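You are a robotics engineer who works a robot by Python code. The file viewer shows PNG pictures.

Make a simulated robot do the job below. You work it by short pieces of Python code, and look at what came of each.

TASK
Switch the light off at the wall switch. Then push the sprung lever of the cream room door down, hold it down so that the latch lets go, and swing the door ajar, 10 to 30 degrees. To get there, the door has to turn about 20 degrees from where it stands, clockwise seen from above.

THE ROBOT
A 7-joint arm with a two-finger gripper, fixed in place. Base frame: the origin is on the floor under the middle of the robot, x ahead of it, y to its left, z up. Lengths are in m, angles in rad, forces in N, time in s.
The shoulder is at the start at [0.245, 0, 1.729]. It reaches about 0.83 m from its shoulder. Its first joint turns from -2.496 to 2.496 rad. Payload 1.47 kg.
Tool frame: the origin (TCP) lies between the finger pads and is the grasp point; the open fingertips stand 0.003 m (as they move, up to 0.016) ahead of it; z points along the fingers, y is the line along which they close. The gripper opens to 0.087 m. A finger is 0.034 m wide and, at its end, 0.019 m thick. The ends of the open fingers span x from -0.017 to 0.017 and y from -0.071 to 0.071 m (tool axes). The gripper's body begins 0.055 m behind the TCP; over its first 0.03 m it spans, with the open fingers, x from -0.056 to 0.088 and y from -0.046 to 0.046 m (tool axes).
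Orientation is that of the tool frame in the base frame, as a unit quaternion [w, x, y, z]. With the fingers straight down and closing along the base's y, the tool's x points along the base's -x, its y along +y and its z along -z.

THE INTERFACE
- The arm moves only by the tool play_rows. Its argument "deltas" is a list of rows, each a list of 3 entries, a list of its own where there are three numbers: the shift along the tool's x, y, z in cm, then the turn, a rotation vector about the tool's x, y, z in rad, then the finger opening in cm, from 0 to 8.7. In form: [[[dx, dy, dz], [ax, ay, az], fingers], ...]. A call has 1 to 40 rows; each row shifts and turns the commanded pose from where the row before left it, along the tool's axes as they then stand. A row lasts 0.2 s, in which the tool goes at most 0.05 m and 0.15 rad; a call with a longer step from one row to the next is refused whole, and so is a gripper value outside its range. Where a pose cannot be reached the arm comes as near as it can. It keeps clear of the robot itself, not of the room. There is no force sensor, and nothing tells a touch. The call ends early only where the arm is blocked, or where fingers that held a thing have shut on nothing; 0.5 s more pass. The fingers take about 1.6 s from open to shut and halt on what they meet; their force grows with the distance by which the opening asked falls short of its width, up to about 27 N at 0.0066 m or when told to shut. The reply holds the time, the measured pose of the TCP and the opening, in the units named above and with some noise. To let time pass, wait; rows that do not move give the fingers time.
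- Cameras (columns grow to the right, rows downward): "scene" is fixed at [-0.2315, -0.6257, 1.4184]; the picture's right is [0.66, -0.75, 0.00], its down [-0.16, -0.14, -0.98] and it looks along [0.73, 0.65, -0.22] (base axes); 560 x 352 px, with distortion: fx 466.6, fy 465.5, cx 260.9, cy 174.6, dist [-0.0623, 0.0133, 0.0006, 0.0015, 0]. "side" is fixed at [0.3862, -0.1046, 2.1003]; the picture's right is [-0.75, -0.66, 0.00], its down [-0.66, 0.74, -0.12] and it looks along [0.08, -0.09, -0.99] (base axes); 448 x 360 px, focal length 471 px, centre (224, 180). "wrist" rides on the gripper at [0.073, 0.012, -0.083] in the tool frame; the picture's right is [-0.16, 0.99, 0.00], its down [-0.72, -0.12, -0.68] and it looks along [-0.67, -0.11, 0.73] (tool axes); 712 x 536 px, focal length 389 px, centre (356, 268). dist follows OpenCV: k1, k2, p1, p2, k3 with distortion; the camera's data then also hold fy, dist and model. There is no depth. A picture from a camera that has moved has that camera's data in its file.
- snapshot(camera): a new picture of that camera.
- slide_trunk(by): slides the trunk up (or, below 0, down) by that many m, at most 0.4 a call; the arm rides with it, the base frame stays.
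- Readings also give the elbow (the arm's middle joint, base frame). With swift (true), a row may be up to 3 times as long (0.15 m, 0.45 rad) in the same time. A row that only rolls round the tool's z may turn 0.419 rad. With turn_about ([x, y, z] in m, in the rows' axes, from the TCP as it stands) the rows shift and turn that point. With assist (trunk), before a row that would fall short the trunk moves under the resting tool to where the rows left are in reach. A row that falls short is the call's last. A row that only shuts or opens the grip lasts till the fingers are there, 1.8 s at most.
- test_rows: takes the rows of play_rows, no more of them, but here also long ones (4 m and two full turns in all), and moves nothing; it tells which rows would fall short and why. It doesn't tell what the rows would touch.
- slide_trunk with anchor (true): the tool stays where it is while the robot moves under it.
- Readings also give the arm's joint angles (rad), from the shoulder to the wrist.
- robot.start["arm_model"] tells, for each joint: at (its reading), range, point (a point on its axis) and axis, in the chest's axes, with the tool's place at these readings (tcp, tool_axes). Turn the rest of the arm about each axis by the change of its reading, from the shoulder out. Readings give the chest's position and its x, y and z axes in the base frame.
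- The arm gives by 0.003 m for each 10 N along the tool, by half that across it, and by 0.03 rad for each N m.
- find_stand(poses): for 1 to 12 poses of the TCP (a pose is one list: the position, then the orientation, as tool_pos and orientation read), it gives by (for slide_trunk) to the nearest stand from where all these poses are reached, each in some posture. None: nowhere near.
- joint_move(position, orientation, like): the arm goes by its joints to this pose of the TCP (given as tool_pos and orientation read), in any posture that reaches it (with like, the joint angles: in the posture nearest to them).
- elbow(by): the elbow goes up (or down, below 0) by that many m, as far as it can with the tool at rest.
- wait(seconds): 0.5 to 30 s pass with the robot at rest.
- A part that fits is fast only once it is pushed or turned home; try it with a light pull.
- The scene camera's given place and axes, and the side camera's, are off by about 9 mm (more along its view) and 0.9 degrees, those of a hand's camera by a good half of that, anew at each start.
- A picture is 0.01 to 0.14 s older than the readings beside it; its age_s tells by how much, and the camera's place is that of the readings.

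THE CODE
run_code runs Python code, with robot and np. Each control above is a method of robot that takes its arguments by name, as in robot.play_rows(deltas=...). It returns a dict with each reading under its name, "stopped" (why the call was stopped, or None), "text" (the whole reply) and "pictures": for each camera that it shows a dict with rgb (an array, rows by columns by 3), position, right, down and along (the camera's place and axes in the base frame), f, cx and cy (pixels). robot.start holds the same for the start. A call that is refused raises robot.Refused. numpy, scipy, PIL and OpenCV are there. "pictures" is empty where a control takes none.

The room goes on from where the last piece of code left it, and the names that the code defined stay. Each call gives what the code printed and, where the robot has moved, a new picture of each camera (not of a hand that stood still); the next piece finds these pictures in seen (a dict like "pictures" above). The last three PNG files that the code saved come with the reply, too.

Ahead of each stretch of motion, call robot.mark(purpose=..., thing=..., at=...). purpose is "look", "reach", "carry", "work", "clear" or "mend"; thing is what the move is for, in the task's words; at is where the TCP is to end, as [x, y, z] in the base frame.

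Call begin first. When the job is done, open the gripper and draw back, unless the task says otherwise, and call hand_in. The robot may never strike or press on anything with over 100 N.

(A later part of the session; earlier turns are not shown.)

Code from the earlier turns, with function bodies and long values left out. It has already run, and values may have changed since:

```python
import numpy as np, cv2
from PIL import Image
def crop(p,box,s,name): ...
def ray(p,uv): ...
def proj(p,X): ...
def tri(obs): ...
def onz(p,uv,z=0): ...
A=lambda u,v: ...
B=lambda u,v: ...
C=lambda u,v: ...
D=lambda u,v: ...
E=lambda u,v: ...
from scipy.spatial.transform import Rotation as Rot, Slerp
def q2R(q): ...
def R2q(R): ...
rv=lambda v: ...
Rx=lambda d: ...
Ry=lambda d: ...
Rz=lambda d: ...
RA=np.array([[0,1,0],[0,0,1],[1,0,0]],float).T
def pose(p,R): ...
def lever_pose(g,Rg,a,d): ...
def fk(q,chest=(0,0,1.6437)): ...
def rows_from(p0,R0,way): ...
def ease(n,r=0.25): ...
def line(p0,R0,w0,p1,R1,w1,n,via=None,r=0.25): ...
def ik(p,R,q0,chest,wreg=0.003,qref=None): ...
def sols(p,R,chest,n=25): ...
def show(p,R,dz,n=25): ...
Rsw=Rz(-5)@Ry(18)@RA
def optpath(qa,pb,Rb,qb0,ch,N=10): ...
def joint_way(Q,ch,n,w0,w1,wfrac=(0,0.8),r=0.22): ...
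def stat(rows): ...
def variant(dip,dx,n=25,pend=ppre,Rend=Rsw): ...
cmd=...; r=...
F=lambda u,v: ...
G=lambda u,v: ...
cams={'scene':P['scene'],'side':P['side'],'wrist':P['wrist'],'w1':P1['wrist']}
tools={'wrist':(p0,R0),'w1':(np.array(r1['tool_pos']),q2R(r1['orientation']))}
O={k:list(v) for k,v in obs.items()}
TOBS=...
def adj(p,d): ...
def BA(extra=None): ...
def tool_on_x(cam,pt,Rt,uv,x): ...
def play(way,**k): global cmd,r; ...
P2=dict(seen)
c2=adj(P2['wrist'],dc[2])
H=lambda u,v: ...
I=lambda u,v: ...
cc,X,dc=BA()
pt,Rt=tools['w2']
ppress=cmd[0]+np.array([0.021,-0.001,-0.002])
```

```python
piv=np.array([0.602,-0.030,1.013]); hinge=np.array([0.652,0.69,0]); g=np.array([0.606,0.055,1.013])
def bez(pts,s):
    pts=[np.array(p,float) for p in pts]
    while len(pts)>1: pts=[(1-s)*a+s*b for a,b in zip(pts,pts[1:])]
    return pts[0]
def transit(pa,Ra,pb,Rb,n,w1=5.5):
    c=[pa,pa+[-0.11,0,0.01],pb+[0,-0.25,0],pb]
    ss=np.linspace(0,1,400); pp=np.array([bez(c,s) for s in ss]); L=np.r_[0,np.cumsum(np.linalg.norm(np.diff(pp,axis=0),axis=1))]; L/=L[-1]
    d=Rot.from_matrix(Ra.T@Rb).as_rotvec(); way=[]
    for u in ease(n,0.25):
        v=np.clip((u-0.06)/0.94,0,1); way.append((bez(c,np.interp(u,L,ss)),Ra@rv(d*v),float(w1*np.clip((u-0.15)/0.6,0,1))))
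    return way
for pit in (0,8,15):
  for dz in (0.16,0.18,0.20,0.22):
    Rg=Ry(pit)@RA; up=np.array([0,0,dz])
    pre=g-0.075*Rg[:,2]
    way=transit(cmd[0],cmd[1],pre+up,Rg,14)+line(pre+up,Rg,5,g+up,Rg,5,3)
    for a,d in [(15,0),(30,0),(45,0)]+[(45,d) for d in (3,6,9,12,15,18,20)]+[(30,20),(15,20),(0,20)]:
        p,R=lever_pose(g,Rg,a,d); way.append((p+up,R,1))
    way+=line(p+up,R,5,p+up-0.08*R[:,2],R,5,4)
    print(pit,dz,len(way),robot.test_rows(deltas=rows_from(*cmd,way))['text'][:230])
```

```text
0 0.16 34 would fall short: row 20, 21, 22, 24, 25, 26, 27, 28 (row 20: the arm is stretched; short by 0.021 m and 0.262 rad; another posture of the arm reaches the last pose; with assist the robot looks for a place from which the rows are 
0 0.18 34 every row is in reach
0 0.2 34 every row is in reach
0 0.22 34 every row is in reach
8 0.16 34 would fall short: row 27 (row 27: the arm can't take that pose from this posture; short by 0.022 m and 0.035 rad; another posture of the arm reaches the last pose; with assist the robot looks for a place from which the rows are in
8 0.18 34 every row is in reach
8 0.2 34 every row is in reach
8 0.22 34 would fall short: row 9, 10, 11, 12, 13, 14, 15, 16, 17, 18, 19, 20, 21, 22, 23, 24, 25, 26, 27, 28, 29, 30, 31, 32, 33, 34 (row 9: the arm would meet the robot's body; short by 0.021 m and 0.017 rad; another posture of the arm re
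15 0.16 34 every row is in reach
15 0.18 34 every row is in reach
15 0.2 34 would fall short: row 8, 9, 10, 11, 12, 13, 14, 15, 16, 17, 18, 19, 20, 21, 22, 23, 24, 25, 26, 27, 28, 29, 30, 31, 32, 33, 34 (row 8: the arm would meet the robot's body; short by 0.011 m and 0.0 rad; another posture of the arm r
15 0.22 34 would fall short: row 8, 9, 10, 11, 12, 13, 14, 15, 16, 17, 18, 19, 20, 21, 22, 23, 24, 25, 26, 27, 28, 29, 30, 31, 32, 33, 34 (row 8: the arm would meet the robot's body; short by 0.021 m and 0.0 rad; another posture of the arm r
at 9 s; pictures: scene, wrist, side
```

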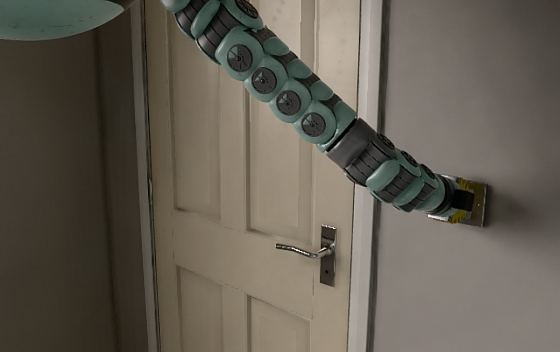

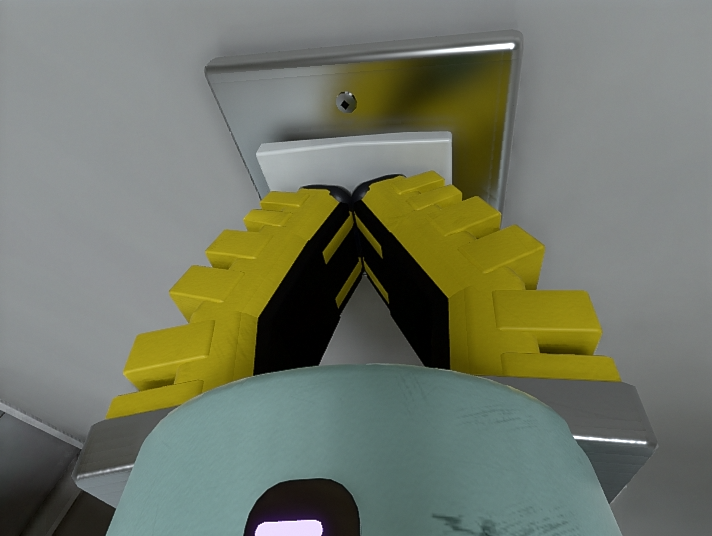

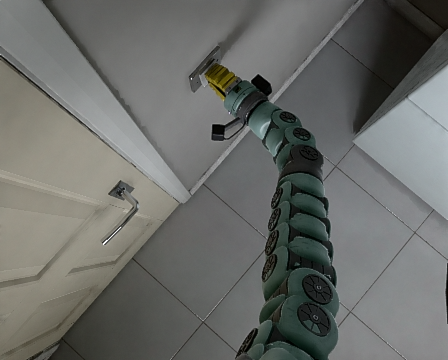

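```python
Rg=RA.copy(); up=np.array([0,0,0.2]); pre=g-0.075*Rg[:,2]
pb=cmd[0]+[-0.05,0.008,0.004]
wa=line(cmd[0],cmd[1],0,pb,cmd[1],0,4)
wb=line(pb,cmd[1],0,pre+up,Rg,5.5,15,via=[0.53,-0.2,1.205])
wb=[(p,R,min(5.5,max(1.3,w*1.5))) for p,R,w in wb]
way=wa+wb+line(pre+up,Rg,5,g+up,Rg,5,3)
for a,d in [(15,0),(30,0),(45,0)]+[(45,d) for d in (3,6,9,12,15,18,20)]+[(30,20),(15,20),(0,20)]:
    p,R=lever_pose(g,Rg,a,d); way.append((p+up,R,1))
way+=line(p+up,R,5,p+up-0.08*R[:,2],R,5,4)
t=robot.test_rows(deltas=rows_from(*cmd,way))['text']; print(t)
if t.startswith('every'):
    robot.mark(purpose='clear',thing='wall switch',at=pb.tolist())
    if play(wa):
        sw_after=robot.snapshot(camera='wrist')['pictures']['wrist']; crop(sw_after,(220,0,530,220),3,'a.png')
        robot.mark(purpose='reach',thing='lever of the cream room door',at=(pre+up).tolist())
        play(wb)
```

```text
every row is in reach
(4, np.float64(1.6931238515525293), np.float64(4.3906201351611375e-16)) every row is in reach
time_s: 10.1
tool_pos: [0.5694, -0.3242, 1.2024]
orientation: [0.435, 0.597, 0.546, 0.395]
gripper_width: 0.0002
joint angles: [-1.096, -0.271, 0.363, 0.094, 1.243, 0.272, 2.262]
elbow: [0.2854, -0.2292, 1.3826]
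joints allow a turn about the tool's z of: [1.047, -5.76]
trunk travel left (down, up): [-1.019, 0.221]
chest position: [-0.0001, 0.0008, 1.644]
chest axes: [[1.0, 0.0, 0.0], [0.0, 1.0, 0.0], [0.0, 0.0, 1.0]]
err [-0.0001 -0.0016  0.0025] [-0.0033  0.0006 -0.0044]
(15, np.float64(3.9821029917784743), np.float64(0.028931199240056927)) every row is in reach
time_s: 14.4
tool_pos: [0.5302, 0.0534, 1.2138]
orientation: [0.5, 0.5, 0.5, 0.5]
gripper_width: 0.0541
joint angles: [-1.154, -0.162, 0.058, 0.363, 1.438, 0.405, 0.649]
elbow: [0.2408, -0.0602, 1.3011]
joints allow a turn about the tool's z of: [2.269, -4.712]
trunk travel left (down, up): [-1.019, 0.221]
chest position: [-0.0001, 0.0008, 1.6434]
chest axes: [[1.0, 0.0, 0.0], [0.0, 1.0, -0.0001], [0.0, 0.0001, 1.0]]
err [-0.0008 -0.0016  0.0008] [ 0. -0. -0.]
at 14 s; pictures: scene, wrist, side, a.png
```

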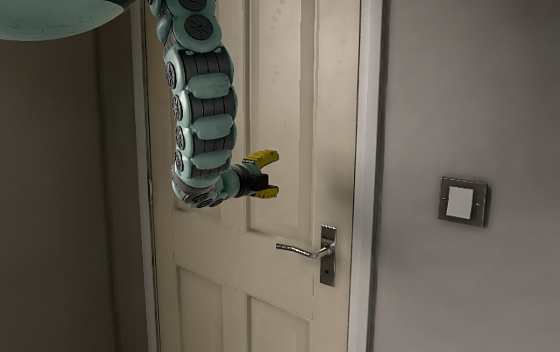

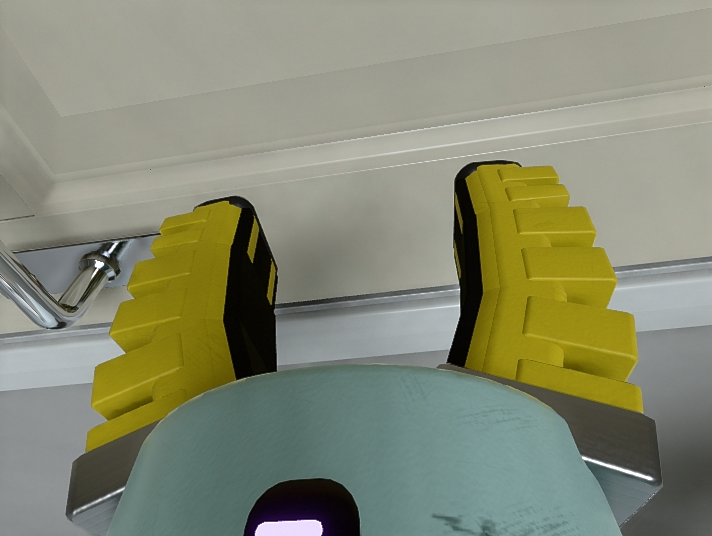

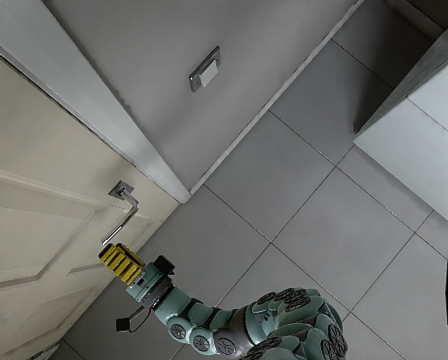

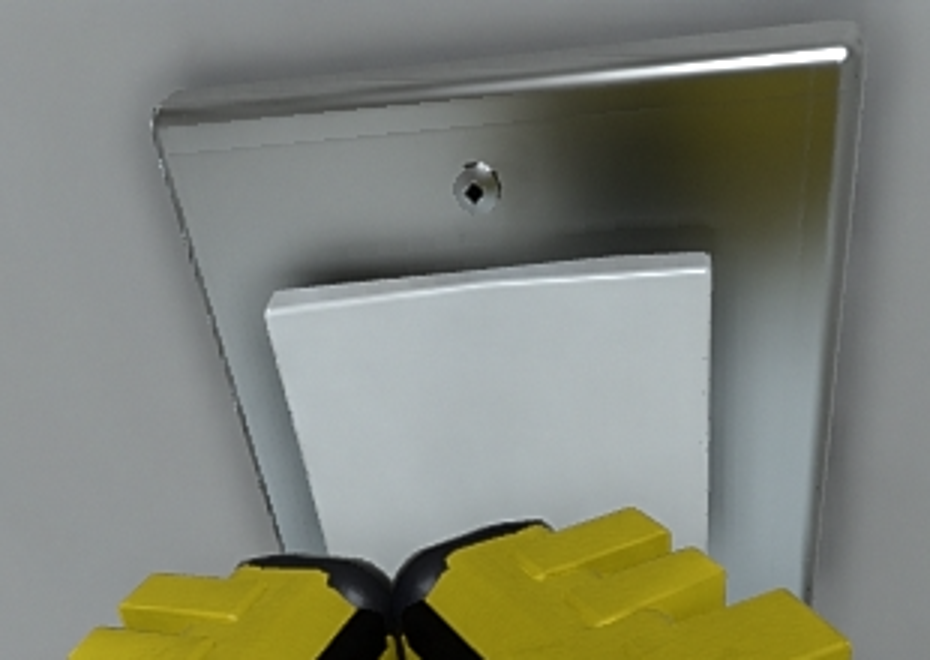

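```python
P3=dict(seen); cams['w3']=P3['wrist']; tools['w3']=(np.array(r['tool_pos']),q2R(r['orientation']))
robot.mark(purpose='reach',thing='lever of the cream room door',at=pre.tolist())
r=robot.slide_trunk(by=-0.2); print(r['text']); cmd=(cmd[0]-up,cmd[1])
crop(P3['wrist'],(0,210,170,340),6,'a.png')
```

```text
time_s: 18.0
tool_pos: [0.5317, 0.0542, 1.0141]
orientation: [0.5, 0.5, 0.5, 0.5]
gripper_width: 0.0541
joint angles: [-1.183, -0.164, 0.063, 0.365, 1.466, 0.414, 0.644]
elbow: [0.2436, -0.0576, 1.0984]
trunk travel left (down, up): [-0.819, 0.421]
chest position: [0.0005, -0.0005, 1.4438]
chest axes: [[1.0, 0.0, 0.0], [0.0, 1.0, 0.0], [0.0, 0.0, 1.0]]
at 18 s; pictures: scene, wrist, side, a.png
```

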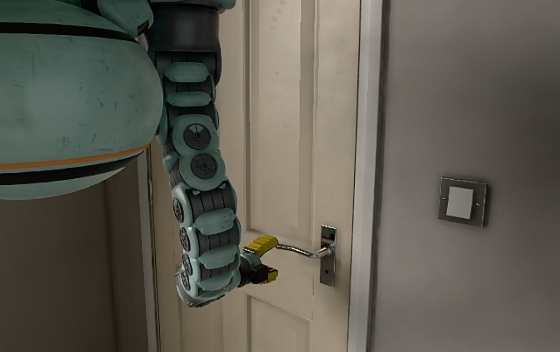

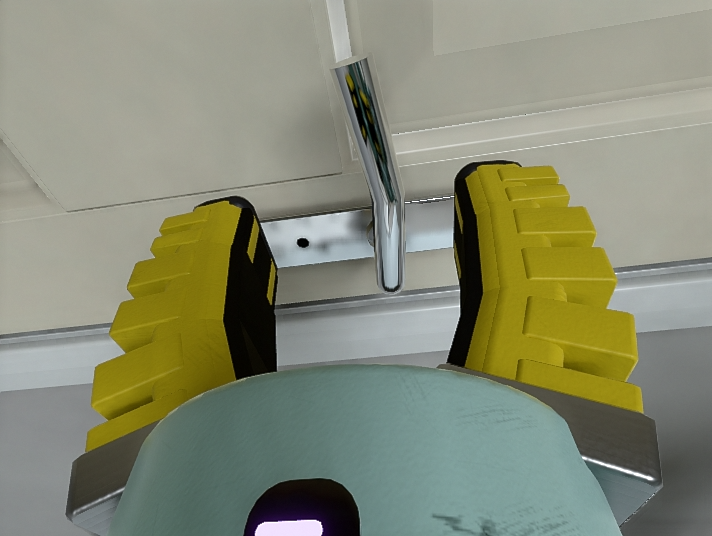

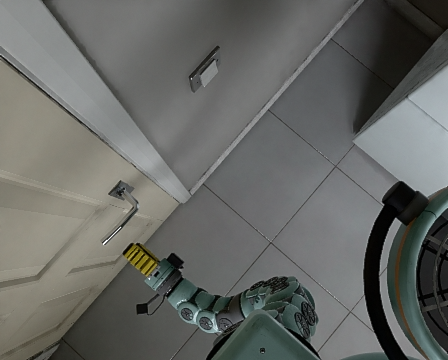

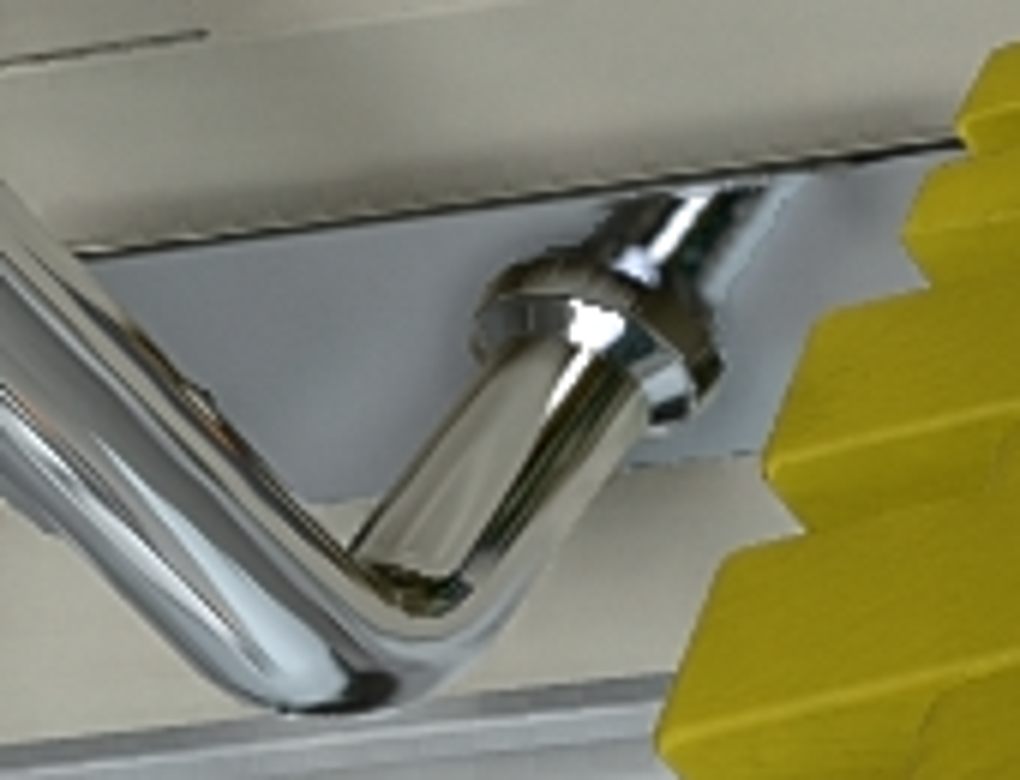

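```python
P4=dict(seen); cams['w4']=P4['wrist']; tools['w4']=(np.array(r['tool_pos']),q2R(r['orientation']))
crop(P4['wrist'],(270,40,470,310),4,'a.png')
crop(P4['side'],(90,170,200,300),8,'b.png')
crop(P4['scene'],(230,210,350,300),9,'c.png')
c4=adj(P4['wrist'],dc[2]);c3=adj(P3['wrist'],dc[2])
for k in ('tip','elbow'): print(k,(proj(c4,X[k])-[270,40])*4,(proj(c3,X[k])-[0,210])*6)
```

```text
tip [296.1571  69.7223] [-837.155  -445.5612]
elbow [458.6798 969.5812] [322.8394 641.4076]
at 18 s; pictures: a.png, b.png, c.png
```

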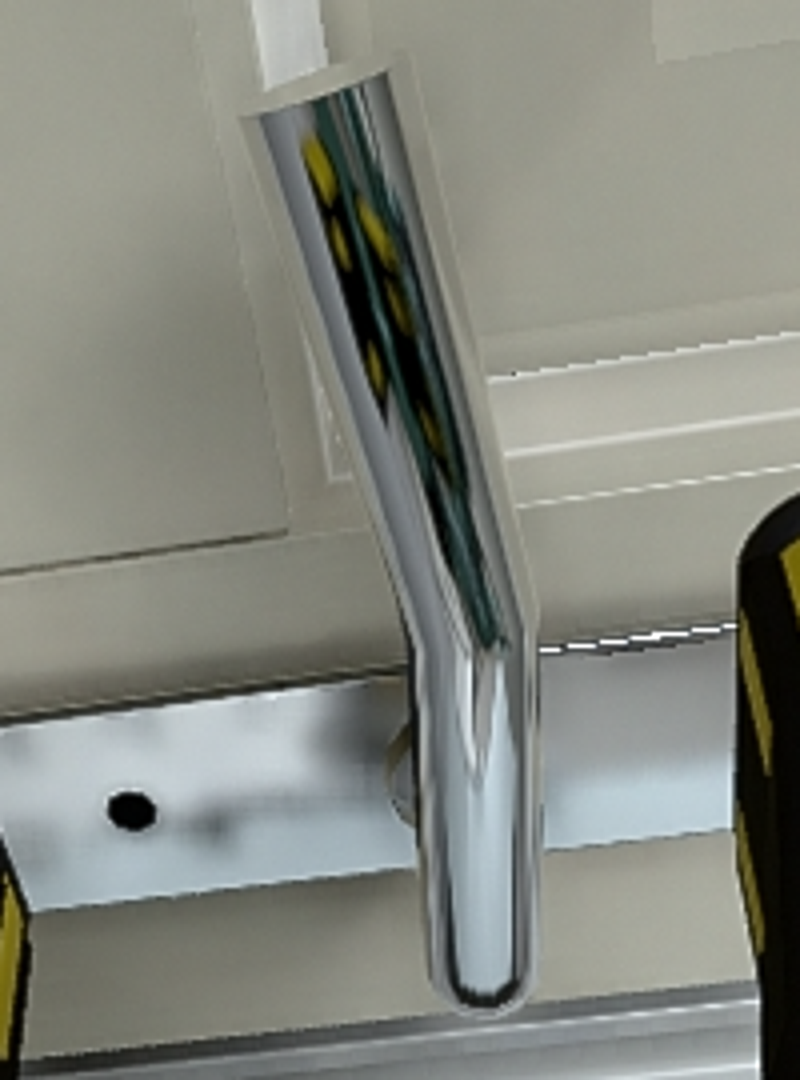

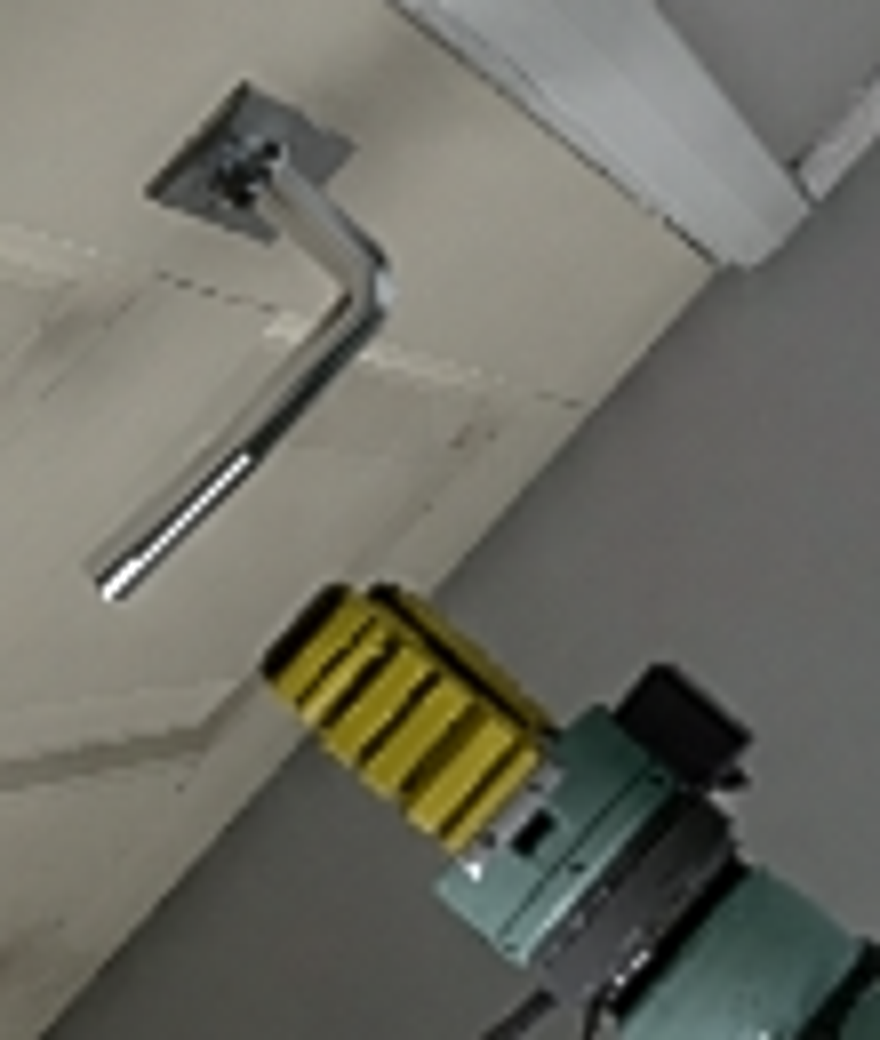

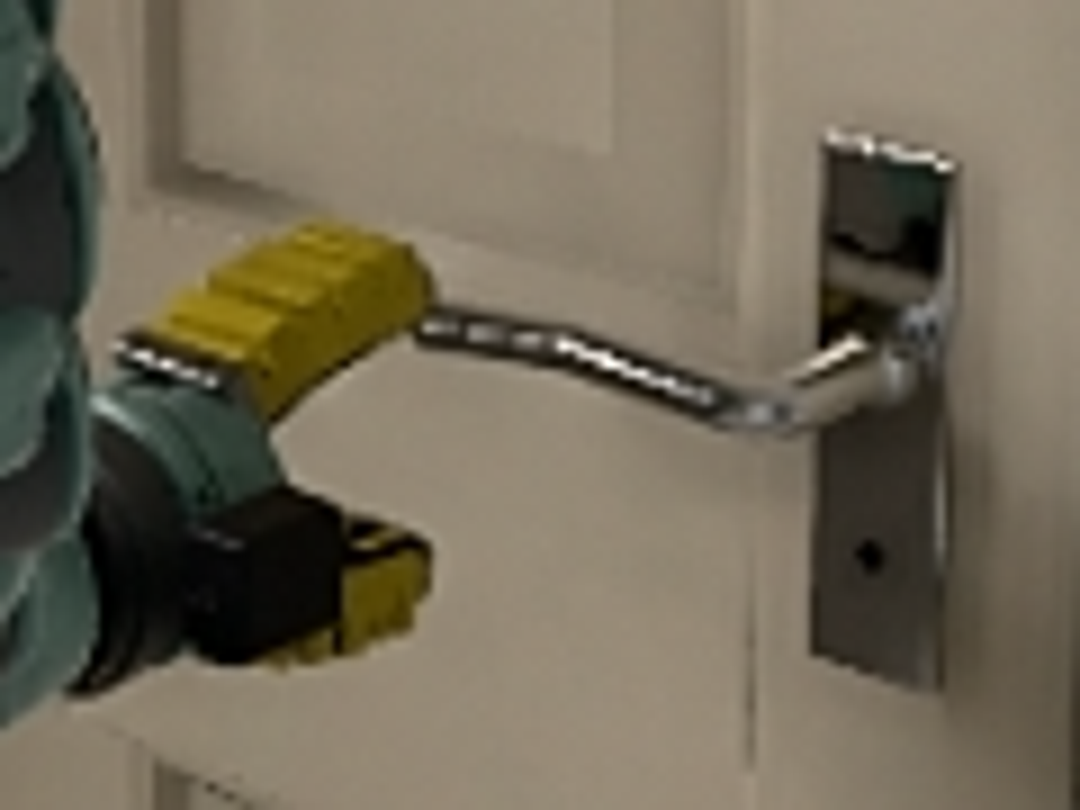

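```python
J=lambda u,v:(270+u/4,40+v/4)
K=lambda u,v:(u/6,210+v/6)
O['tip'].append(('w4',J(322,84)))
O['elbow']+=[('w4',J(482,955)),('w3',K(350,630))]
O['key']=[('w4',J(132,811)),('scene',B(600,555))]
O['rose']=[('w3',K(597,345)),('scene',B(610,360)),('wrist',E(295,515)),('side',D(380,265))]
cc,X,dc=BA()
print('kink',tri([(cc['w4'],J(476,632)),(cc['scene'],B(295,347)),(cc['side'],D(362,672)),(cc['wrist'],E(530,230))]))
def onx(p,uv,x):
    o,d=ray(p,uv);return o+d*(x-o[0])/d[0]
for a,b in (((238,115),(405,52)),((322,400),(478,355)),((412,640),(538,622)),((428,950),(538,945))):
    a,b=onx(cc['w4'],J(*a),0.602),onx(cc['w4'],J(*b),0.602); print((a+b)/2,np.linalg.norm(a-b))
print('rose low edge',onx(cc['w4'],J(384,770),0.653))
print('bp edges',[onx(cc['w4'],J(*uv),0.654) for uv in ((200,700),(200,890),(650,645),(650,838))])
print('hinge',[onx(cc['wrist'],(440+u/4,v/4),x) for u,v in ((522,210),(468,176)) for x in (0.648,0.655)])
print('hinge scene',[onx(cc['scene'],(100+u/3,v/3),x) for u,v in ((149,538),(153,612)) for x in (0.648,0.655)])
print('door edge',onx(cc['w4'],(360,296),0.658))
```

```text
cost 24.609271230432192 91
[[-0.007  -0.002   0.0053  0.0161 -0.0097  0.0041]
 [-0.0065  0.0001  0.003   0.0089 -0.0045 -0.0018]
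 [-0.0019  0.001   0.0028  0.0051  0.0062 -0.0052]]
screwL [ 0.6447 -0.2995  1.1904] [0.0017 0.0009 0.0009]
screwR [ 0.6446 -0.3616  1.1907] [0.0017 0.0009 0.001 ]
rockTL [ 0.6347 -0.3084  1.2178] [0.0017 0.0008 0.0009]
rockTR [ 0.6348 -0.3525  1.2181] [0.0016 0.0009 0.0009]
rockBL [ 0.6414 -0.3091  1.1623] [0.0016 0.0008 0.001 ]
rockBR [ 0.6414 -0.3528  1.1623] [0.0016 0.0009 0.001 ]
plateTL [ 0.6461 -0.2882  1.2319] [0.0018 0.0008 0.0009]
plateTR [ 0.6458 -0.3721  1.2323] [0.0017 0.0009 0.001 ]
tip [0.6008 0.0862 1.0143] [0.0015 0.0009 0.0007]
elbow [ 0.6025 -0.0264  1.018 ] [0.0018 0.0016 0.0015]
bpTL [ 0.6518 -0.0097  1.076 ] [0.0016 0.0012 0.0014]
bpTR [ 0.6529 -0.0506  1.0763] [0.0016 0.0012 0.0016]
bpBL [ 0.6514 -0.0099  0.9285] [0.0016 0.0012 0.0017]
bpBR [ 0.6527 -0.0506  0.9271] [0.0016 0.0012 0.0017]
plateBR [ 0.6458 -0.3725  1.1488] [0.0016 0.0009 0.0011]
fl1 [ 0.6576  0.2197 -0.    ] [0.0063 0.0064 0.003 ]
fl2 [0.6528 0.6725 0.0001] [0.0072 0.007  0.003 ]
fl3 [ 0.6403 -0.2288  0.0002] [0.0041 0.0039 0.003 ]
fl4 [ 0.6426 -0.6841  0.0005] [0.0046 0.0048 0.003 ]
key [ 0.6494 -0.0293  0.9631] [0.0017 0.0013 0.0009]
rose [ 0.6491 -0.0296  1.0186] [0.0016 0.0012 0.0014]
rib1 [0.0161 0.0229 0.0163] [0.0005 0.0006 0.0015]
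kink (array([0.5955, 0.0306, 1.0226]), [0.0002, 0.0015, 0.0014, 0.001])
[0.602  0.0859 1.0141] 0.01591927165155585
[0.602  0.0578 1.0176] 0.016441273477346613
[0.602  0.0268 1.0224] 0.014514152433771497
[ 0.602  -0.0234  1.0187] 0.014986104888825142
rose low edge [ 0.653  -0.0299  1.0051]
bp edges [array([ 0.654 , -0.0124,  0.978 ]), array([ 0.654 , -0.052 ,  0.9693]), array([ 0.654 , -0.0129,  1.0489]), array([ 0.654 , -0.052 ,  1.0482])]
hinge [array([0.648 , 0.6838, 0.2966]), array([0.655 , 0.694 , 0.2742]), array([0.648 , 0.6826, 0.2127]), array([0.655 , 0.6928, 0.1885])]
hinge scene [array([0.648 , 0.6859, 1.0898]), array([0.655 , 0.6962, 1.0872]), array([0.648 , 0.6862, 1.0037]), array([0.655 , 0.6966, 1.0004])]
door edge [ 0.658  -0.0945  0.9917]
at 18 s; pictures: none, as the robot has not moved
```

```python
piv=np.array([0.602,-0.030,1.0182]); hinge=np.array([0.650,0.687,0]); g=np.array([0.604,0.056,1.0178]); Rg=Rx(-7)@RA
way=line(cmd[0],cmd[1],5.5,g,Rg,4.2,7,via=g-[0.035,0,0])
chk=list(way)
for a,d in [(15,0),(30,0),(45,0)]+[(45,d) for d in (3,6,9,12,15,18,20)]+[(30,20),(15,20),(0,20)]:
    p,R=lever_pose(g,Rg,a,d); chk.append((p,R,1))
chk+=line(p,R,5,p-0.08*R[:,2],R,5,4)
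t=robot.test_rows(deltas=rows_from(*cmd,chk))['text']; print(t)
if t.startswith('every'):
    robot.mark(purpose='reach',thing='lever of the cream room door',at=g.tolist())
    play(way+[(g,Rg,0.0)])
```

```text
every row is in reach
(8, np.float64(1.4083729397907476), np.float64(0.023113819823708897)) every row is in reach
time_s: 20.9
tool_pos: [0.6088, 0.0552, 1.0192]
orientation: [0.53, 0.468, 0.529, 0.469]
gripper_width: 0.004
joint angles: [-1.012, -0.101, 0.178, 0.319, 1.564, 0.34, 0.574]
elbow: [0.2962, -0.0383, 1.0958]
joints allow a turn about the tool's z of: [2.443, -3.665]
trunk travel left (down, up): [-0.819, 0.421]
chest position: [0.001, -0.0005, 1.4438]
chest axes: [[1.0, 0.0, 0.0012], [0.0, 1.0, 0.0001], [-0.0012, -0.0001, 1.0]]
err [ 0.0048 -0.0008  0.0014] [ 0.0001 -0.002   0.0001]
at 21 s; pictures: scene, wrist, side
```

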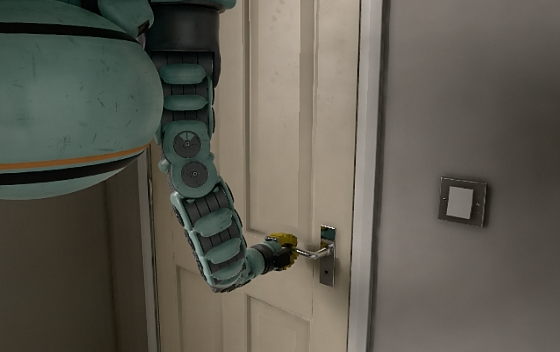

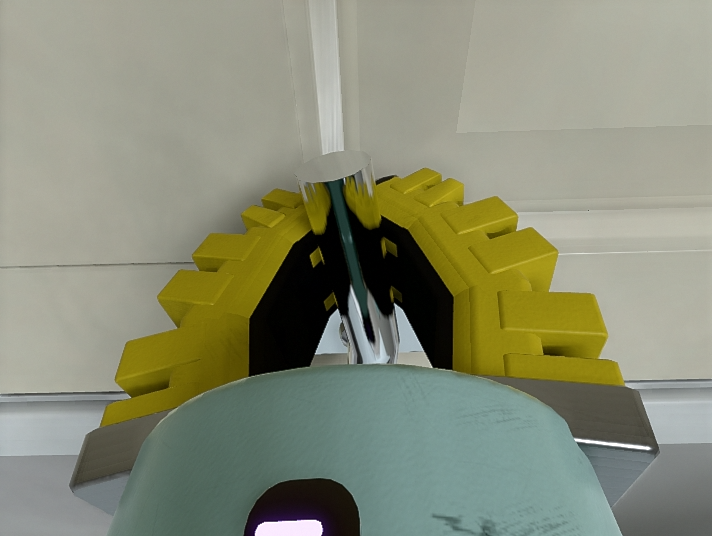

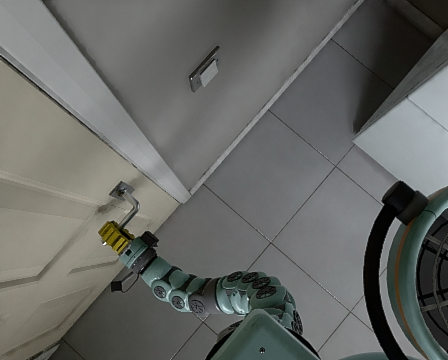

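```python
P5=dict(seen); r5=r
crop(P5['wrist'],(230,130,470,380),4,'a.png')
crop(P5['side'],(85,170,185,280),9,'b.png')
crop(P5['scene'],(240,210,350,300),9,'c.png')
c5=adj(P5['wrist'],dc[2])
print(tri([(c5,(334,166)),(cc['w4'],J(322,84))]))
```

```text
(array([0.6078, 0.0845, 1.0134]), [0.0006, 0.0006])
at 21 s; pictures: a.png, b.png, c.png
```

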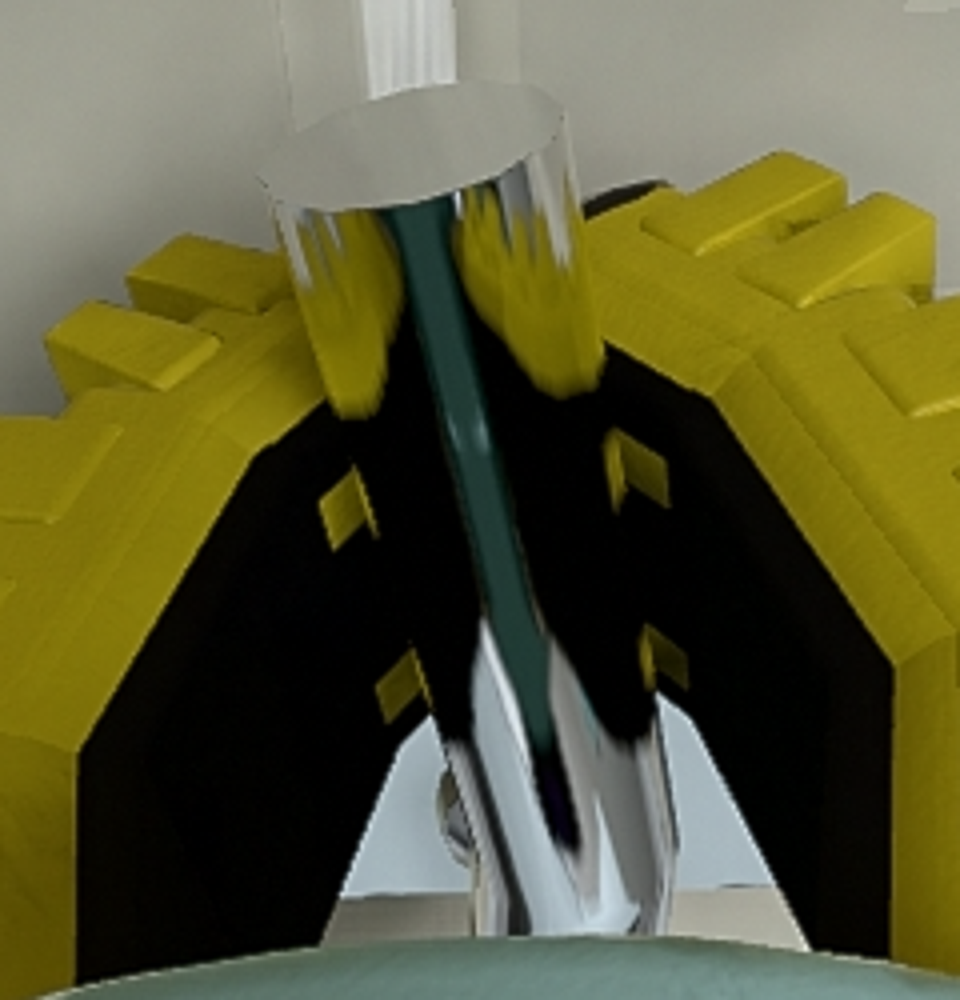

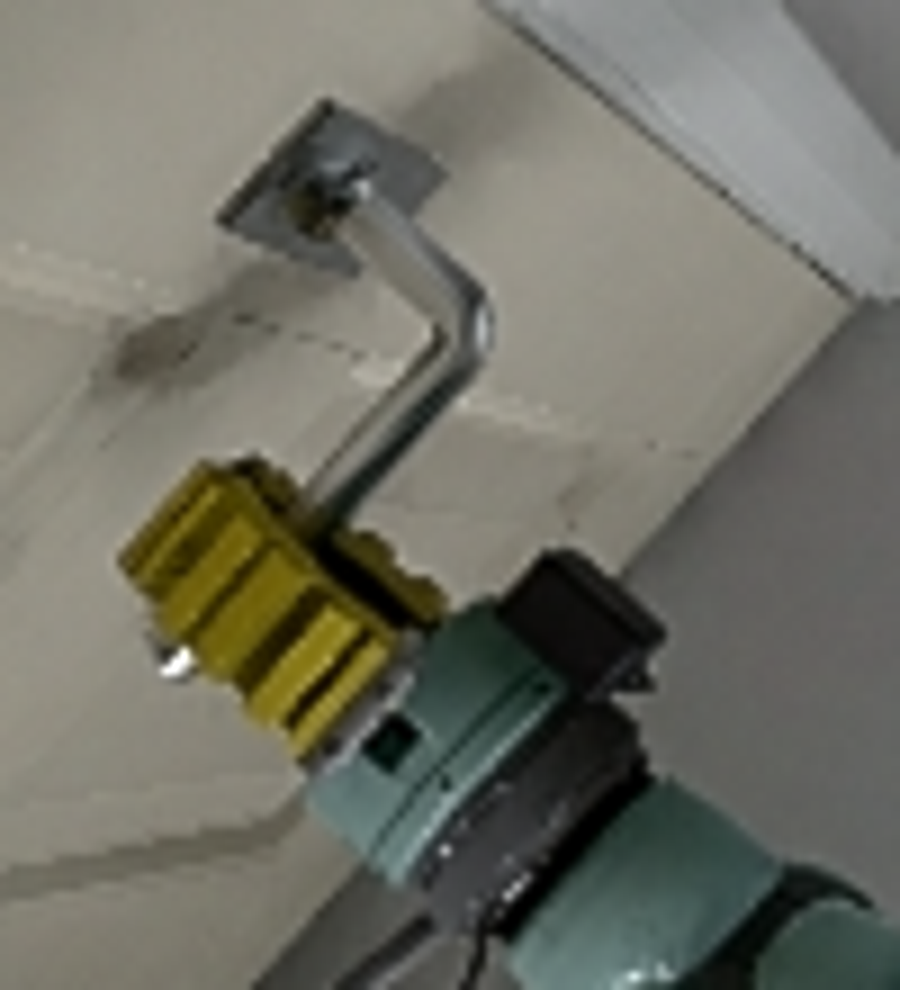

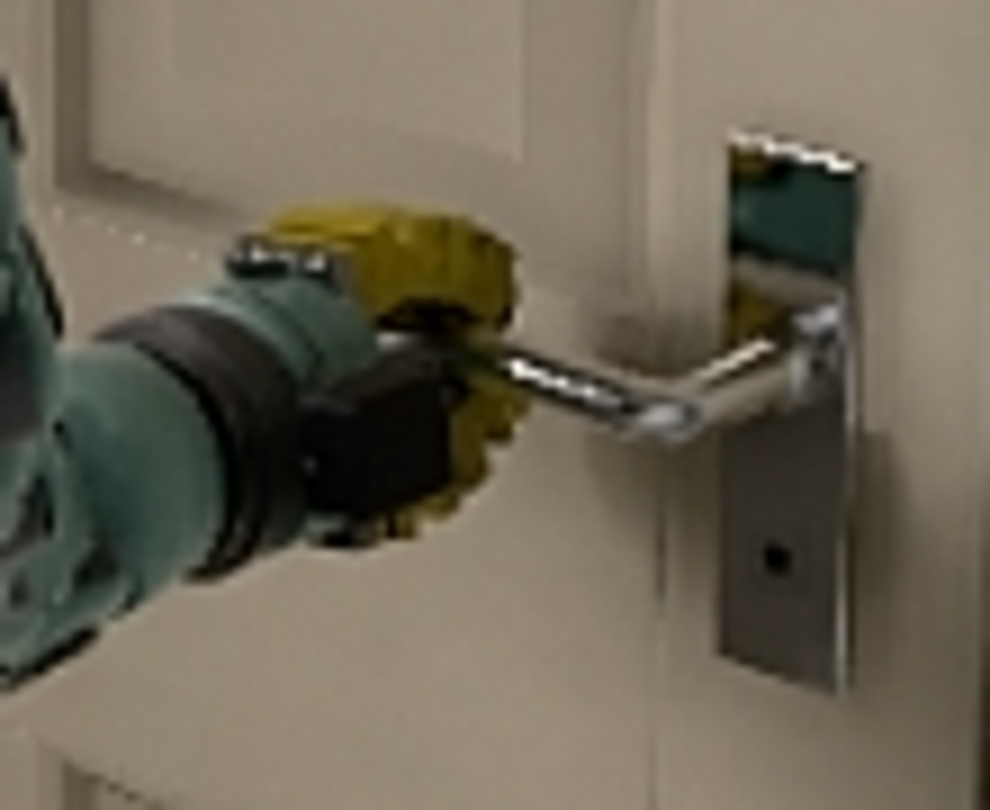

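```python
g2=g+[0.002,0,0]
way=[(*lever_pose(g+(g2-g)*min(1,3*s),Rg,30*s,0),0.0) for s in ease(10)]
robot.mark(purpose='work',thing='lever of the cream room door',at=way[-1][0].tolist())
play(way)
def lever_ang(p): return np.degrees(np.arctan2(piv[2]-p[2],p[1]-piv[1])),np.hypot(piv[2]-p[2],p[1]-piv[1])
print(lever_ang(r['tool_pos']),lever_ang(r5['tool_pos']))
```

```text
(10, np.float64(0.5976201289259623), np.float64(0.0688945757366183)) every row is in reach
time_s: 23.2
tool_pos: [0.607, 0.0445, 0.977]
orientation: [0.635, 0.316, 0.63, 0.316]
gripper_width: 0.0001
joint angles: [-1.093, -0.059, 0.157, 0.216, 1.407, 0.361, 0.358]
elbow: [0.3025, -0.0252, 1.089]
joints allow a turn about the tool's z of: [2.618, -3.491]
trunk travel left (down, up): [-0.819, 0.421]
chest position: [0.0007, -0.0004, 1.4438]
chest axes: [[1.0, 0.0, 0.0005], [0.0, 1.0, 0.0002], [-0.0005, -0.0002, 1.0]]
err [0.001  0.0002 0.0021] [ 0.0016 -0.0063 -0.0032]
(np.float64(28.943477227387085), np.float64(0.0851333659618836)) (np.float64(-0.6724547972114612), np.float64(0.08520586834250327))
at 23 s; pictures: scene, wrist, side
```

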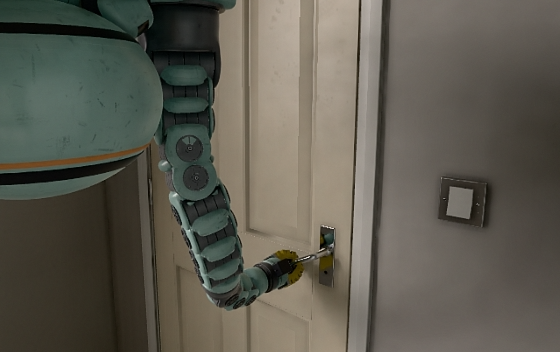

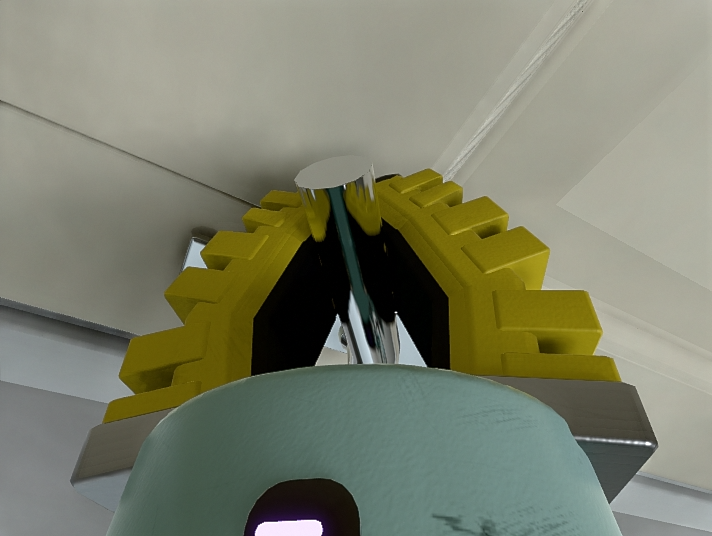

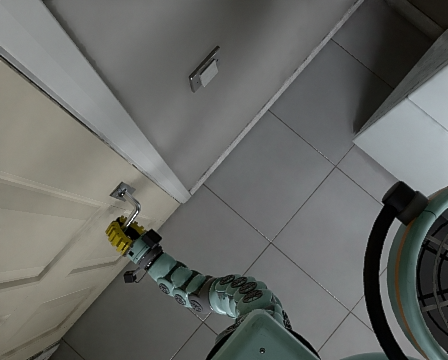

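```python
P6=dict(seen)
def strip(ps,box,s,name):
    ims=[Image.fromarray(np.asarray(p['rgb']).astype('uint8')).crop(box) for p in ps]
    ims=[i.resize((i.width*s,i.height*s),Image.BICUBIC) for i in ims]
    Image.fromarray(np.hstack([np.array(i) for i in ims])).save(name)
strip([P4['scene'],P5['scene'],P6['scene']],(310,215,365,295),8,'a.png')
strip([P4['side'],P5['side'],P6['side']],(100,150,155,215),8,'b.png')
def shift(a,b,box):
    x0,y0,x1,y1=box; ga,gb=[cv2.cvtColor(np.asarray(p['rgb']).astype('uint8'),cv2.COLOR_RGB2GRAY).astype('float32') for p in (a,b)]
    W=np.array([[1,0,x0],[0,1,y0]],'float32'); _,W=cv2.findTransformECC(ga[y0:y1,x0:x1],gb,W,cv2.MOTION_TRANSLATION,(3,200,1e-6),None,1); return W[:,2]-[x0,y0]
for Q in (P5,P6): print(shift(P4['scene'],Q['scene'],(316,268,340,292)),shift(P4['side'],Q['side'],(105,176,124,190)))
print('px per -1 mm',proj(cc['scene'],X['key']-[.001,0,0])-proj(cc['scene'],X['key']),proj(cc['side'],X['bpTR']-[.001,0,0])-proj(cc['side'],X['bpTR']))
```

```text
[-0.6624  0.2327] [0.7681 0.4118]
[-3.3674  0.5148] [1.3564 1.2518]
px per -1 mm [-0.2364  0.127 ] [0.3334 0.3002]
at 23 s; pictures: a.png, b.png
```

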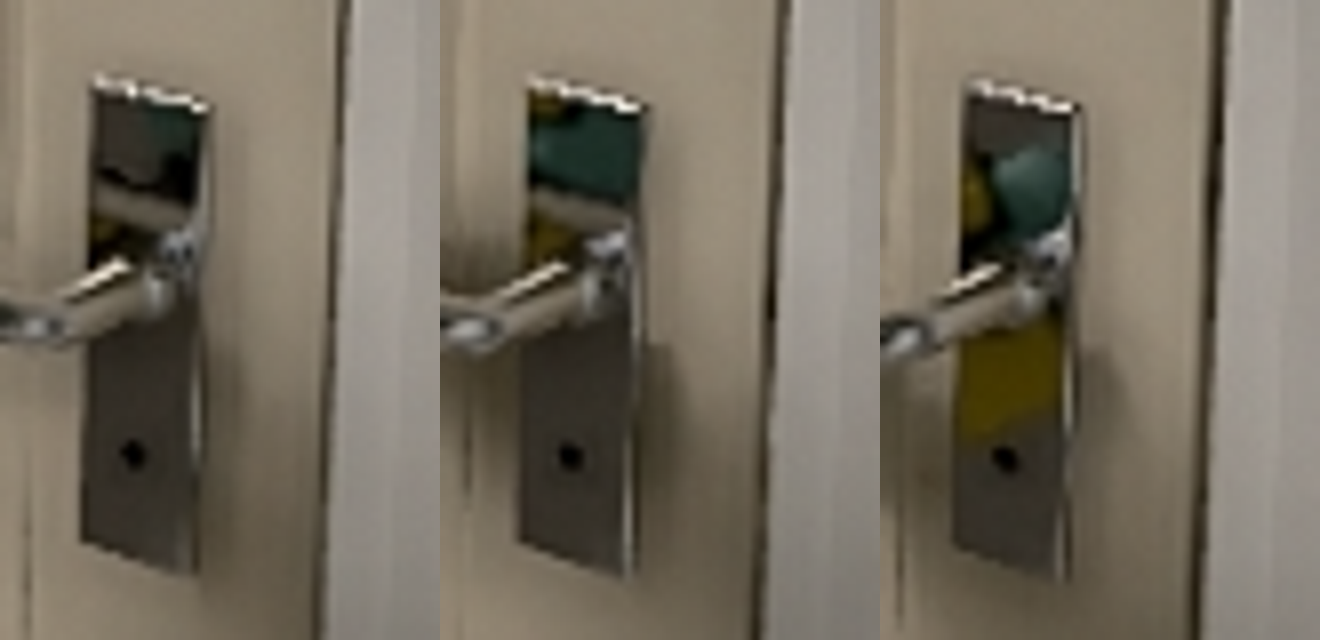

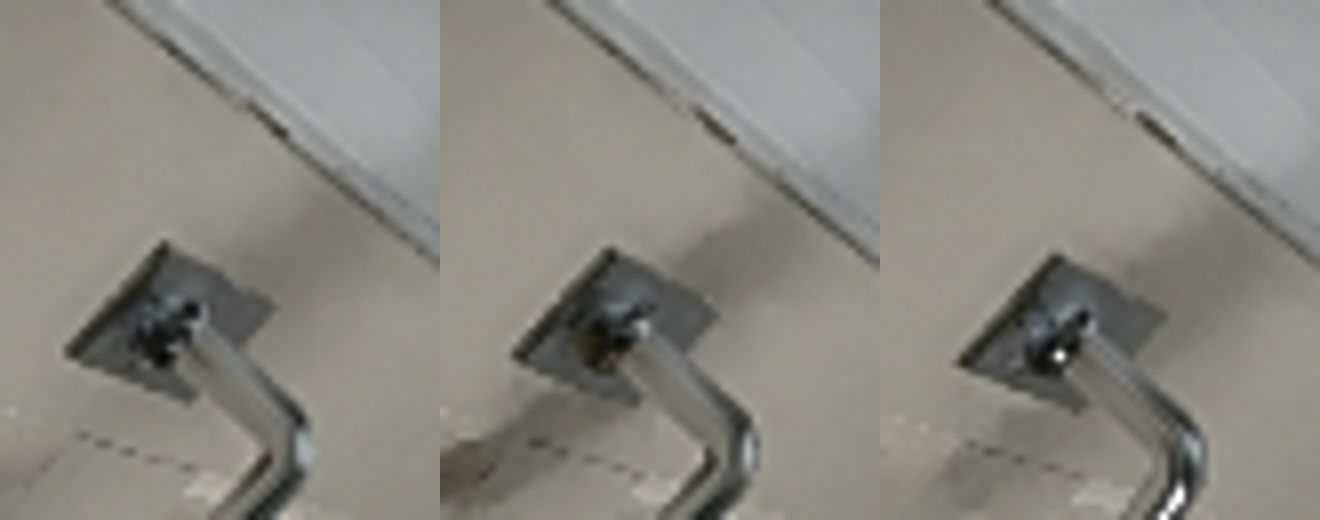

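```python
wa=[(*lever_pose(g2,Rg,30+2*s,0.9*s),0.0) for s in ease(3)]
wb=[(*lever_pose(g2,Rg,32,0.9+(19.5-0.9)*s),0.0) for s in ease(20,0.3)]
wc=[(*lever_pose(g2,Rg,32*(1-s),19.5),0.0) for s in ease(8)]
p,R=wc[-1][:2]
t=robot.test_rows(deltas=rows_from(*cmd,wa+wb+wc+line(p,R,5,p-0.08*R[:,2],R,5,5)))['text']; print(t)
if t.startswith('every'):
    robot.mark(purpose='work',thing='cream room door',at=wb[-1][0].tolist())
    ok=play(wa); e=r['tool_pos'][0]-cmd[0][0]
    if ok and e<0.004 and r['gripper_width']<0.005: play(wb)
```

```text
every row is in reach
(3, np.float64(0.4484788757990733), np.float64(0.01640485660229488)) every row is in reach
time_s: 24.7
tool_pos: [0.5965, 0.0454, 0.9753]
orientation: [0.64, 0.309, 0.637, 0.3]
gripper_width: 0.0001
joint angles: [-1.147, -0.072, 0.15, 0.225, 1.47, 0.377, 0.284]
elbow: [0.294, -0.0296, 1.0869]
joints allow a turn about the tool's z of: [2.618, -3.316]
trunk travel left (down, up): [-0.819, 0.421]
chest position: [0.0007, -0.0004, 1.4435]
chest axes: [[1.0, 0.0, 0.0003], [0.0, 1.0, 0.0003], [-0.0003, -0.0003, 1.0]]
stopped in row 3: the held thing left the tool; the commanded pose is now the measured one
err [0.0006 0.0019 0.003 ] [-0.0001  0.0017  0.0024]
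at 25 s; pictures: scene, wrist, side
```

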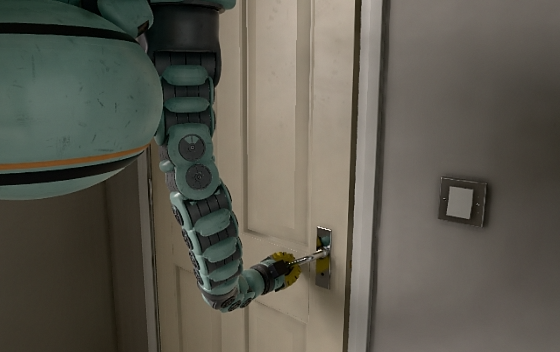

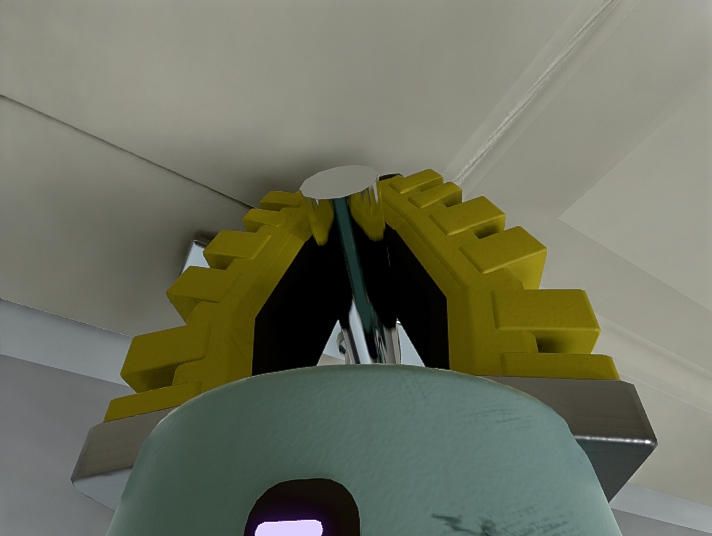

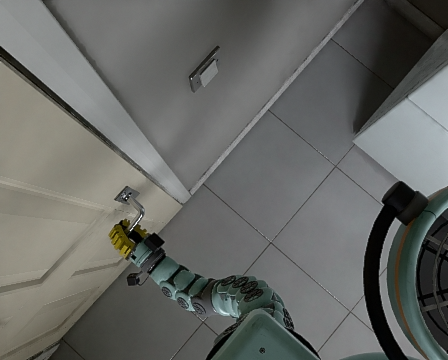

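```python
cmd=(np.array(r['tool_pos']),q2R(r['orientation']))
pn,Rn=lever_pose(g2,Rg,32,0.9); off=cmd[0]-pn
wb=[]
for i,s in enumerate(ease(22,0.35)):
    p,R=lever_pose(g2,Rg,32,0.9+(19.3-0.9)*s); wb.append((p+off*max(0,1-(i+1)/4),R,0.0))
robot.mark(purpose='work',thing='cream room door',at=wb[-1][0].tolist())
play(wb)
```

```text
(22, np.float64(1.4490392898997222), np.float64(0.022439042506584128)) every row is in reach
time_s: 29.3
tool_pos: [0.3958, 0.0928, 0.972]
orientation: [0.679, 0.408, 0.579, 0.194]
gripper_width: 0.0001
joint angles: [-1.218, -0.019, -0.234, 0.175, 1.244, 0.635, 0.19]
elbow: [0.1684, 0.0622, 1.0987]
joints allow a turn about the tool's z of: [2.793, -3.142]
trunk travel left (down, up): [-0.819, 0.421]
chest position: [0.0007, -0.0002, 1.4435]
chest axes: [[1.0, 0.0, 0.0004], [0.0, 1.0, 0.0007], [-0.0004, -0.0007, 1.0]]
err [ 0.0003 -0.0007 -0.0003] [0.0029 0.0022 0.0013]
at 29 s; pictures: scene, wrist, side
```

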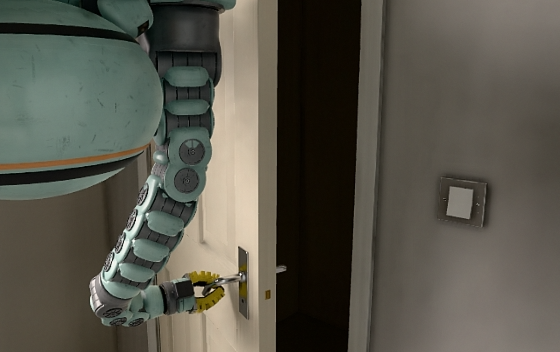

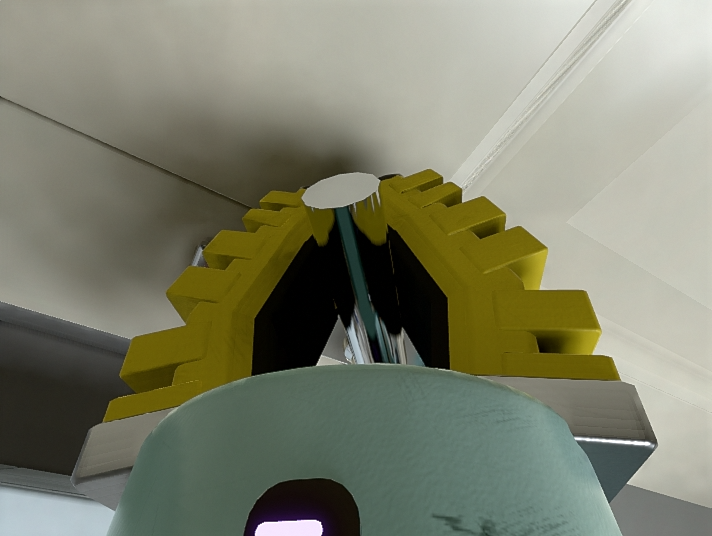

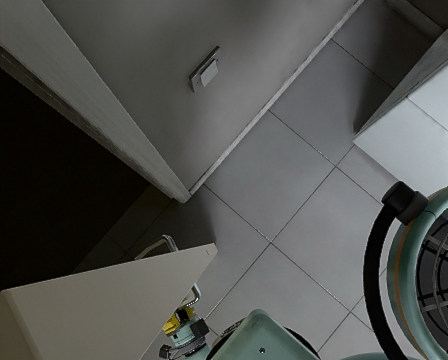

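```python
P7=dict(seen)
wc=[(*lever_pose(g2,Rg,32*(1-s),19.3),0.0) for s in ease(8)]
p,R=wc[-1][:2]; pend=p-0.09*R[:,2]
wd=[(p,R,4.5)]+line(p,R,4.5,pend,R,8.7,7)
t=robot.test_rows(deltas=rows_from(*cmd,wc+wd))['text']; print(t)
if t.startswith('every'):
    robot.mark(purpose='work',thing='lever of the cream room door',at=p.tolist())
    if play(wc):
        robot.mark(purpose='clear',thing='lever of the cream room door',at=pend.tolist())
        play(wd)
```

```text
every row is in reach
(8, np.float64(0.800244025626474), np.float64(0.0930842267730311)) every row is in reach
time_s: 31.1
tool_pos: [0.3994, 0.1045, 1.0162]
orientation: [0.6, 0.552, 0.444, 0.372]
gripper_width: 0.0001
joint angles: [-1.281, -0.059, -0.271, 0.274, 1.108, 0.616, 0.478]
elbow: [0.1578, 0.0471, 1.1079]
joints allow a turn about the tool's z of: [2.443, -3.665]
trunk travel left (down, up): [-0.819, 0.421]
chest position: [0.0006, -0.0005, 1.4437]
chest axes: [[1.0, 0.0, 0.0001], [0.0, 1.0, 0.0], [-0.0001, 0.0, 1.0]]
err [-0.0005 -0.0015 -0.0016] [ 0.0009  0.0033 -0.0016]
(8, np.float64(1.702702702702711), np.float64(0.0)) every row is in reach
time_s: 34.1
tool_pos: [0.3148, 0.134, 1.016]
orientation: [0.6, 0.549, 0.445, 0.374]
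gripper_width: 0.0871
joint angles: [-0.63, -0.093, -0.426, 0.089, 0.503, 0.693, 0.784]
elbow: [0.1111, 0.099, 1.1392]
joints allow a turn about the tool's z of: [2.094, -3.665]
trunk travel left (down, up): [-0.819, 0.421]
chest position: [0.0005, -0.0005, 1.4439]
chest axes: [[1.0, 0.0, 0.0], [0.0, 1.0, 0.0], [0.0, 0.0, 1.0]]
err [-0.0002 -0.0018 -0.0018] [-0.0016  0.0001  0.0046]
at 34 s; pictures: scene, wrist, side
```

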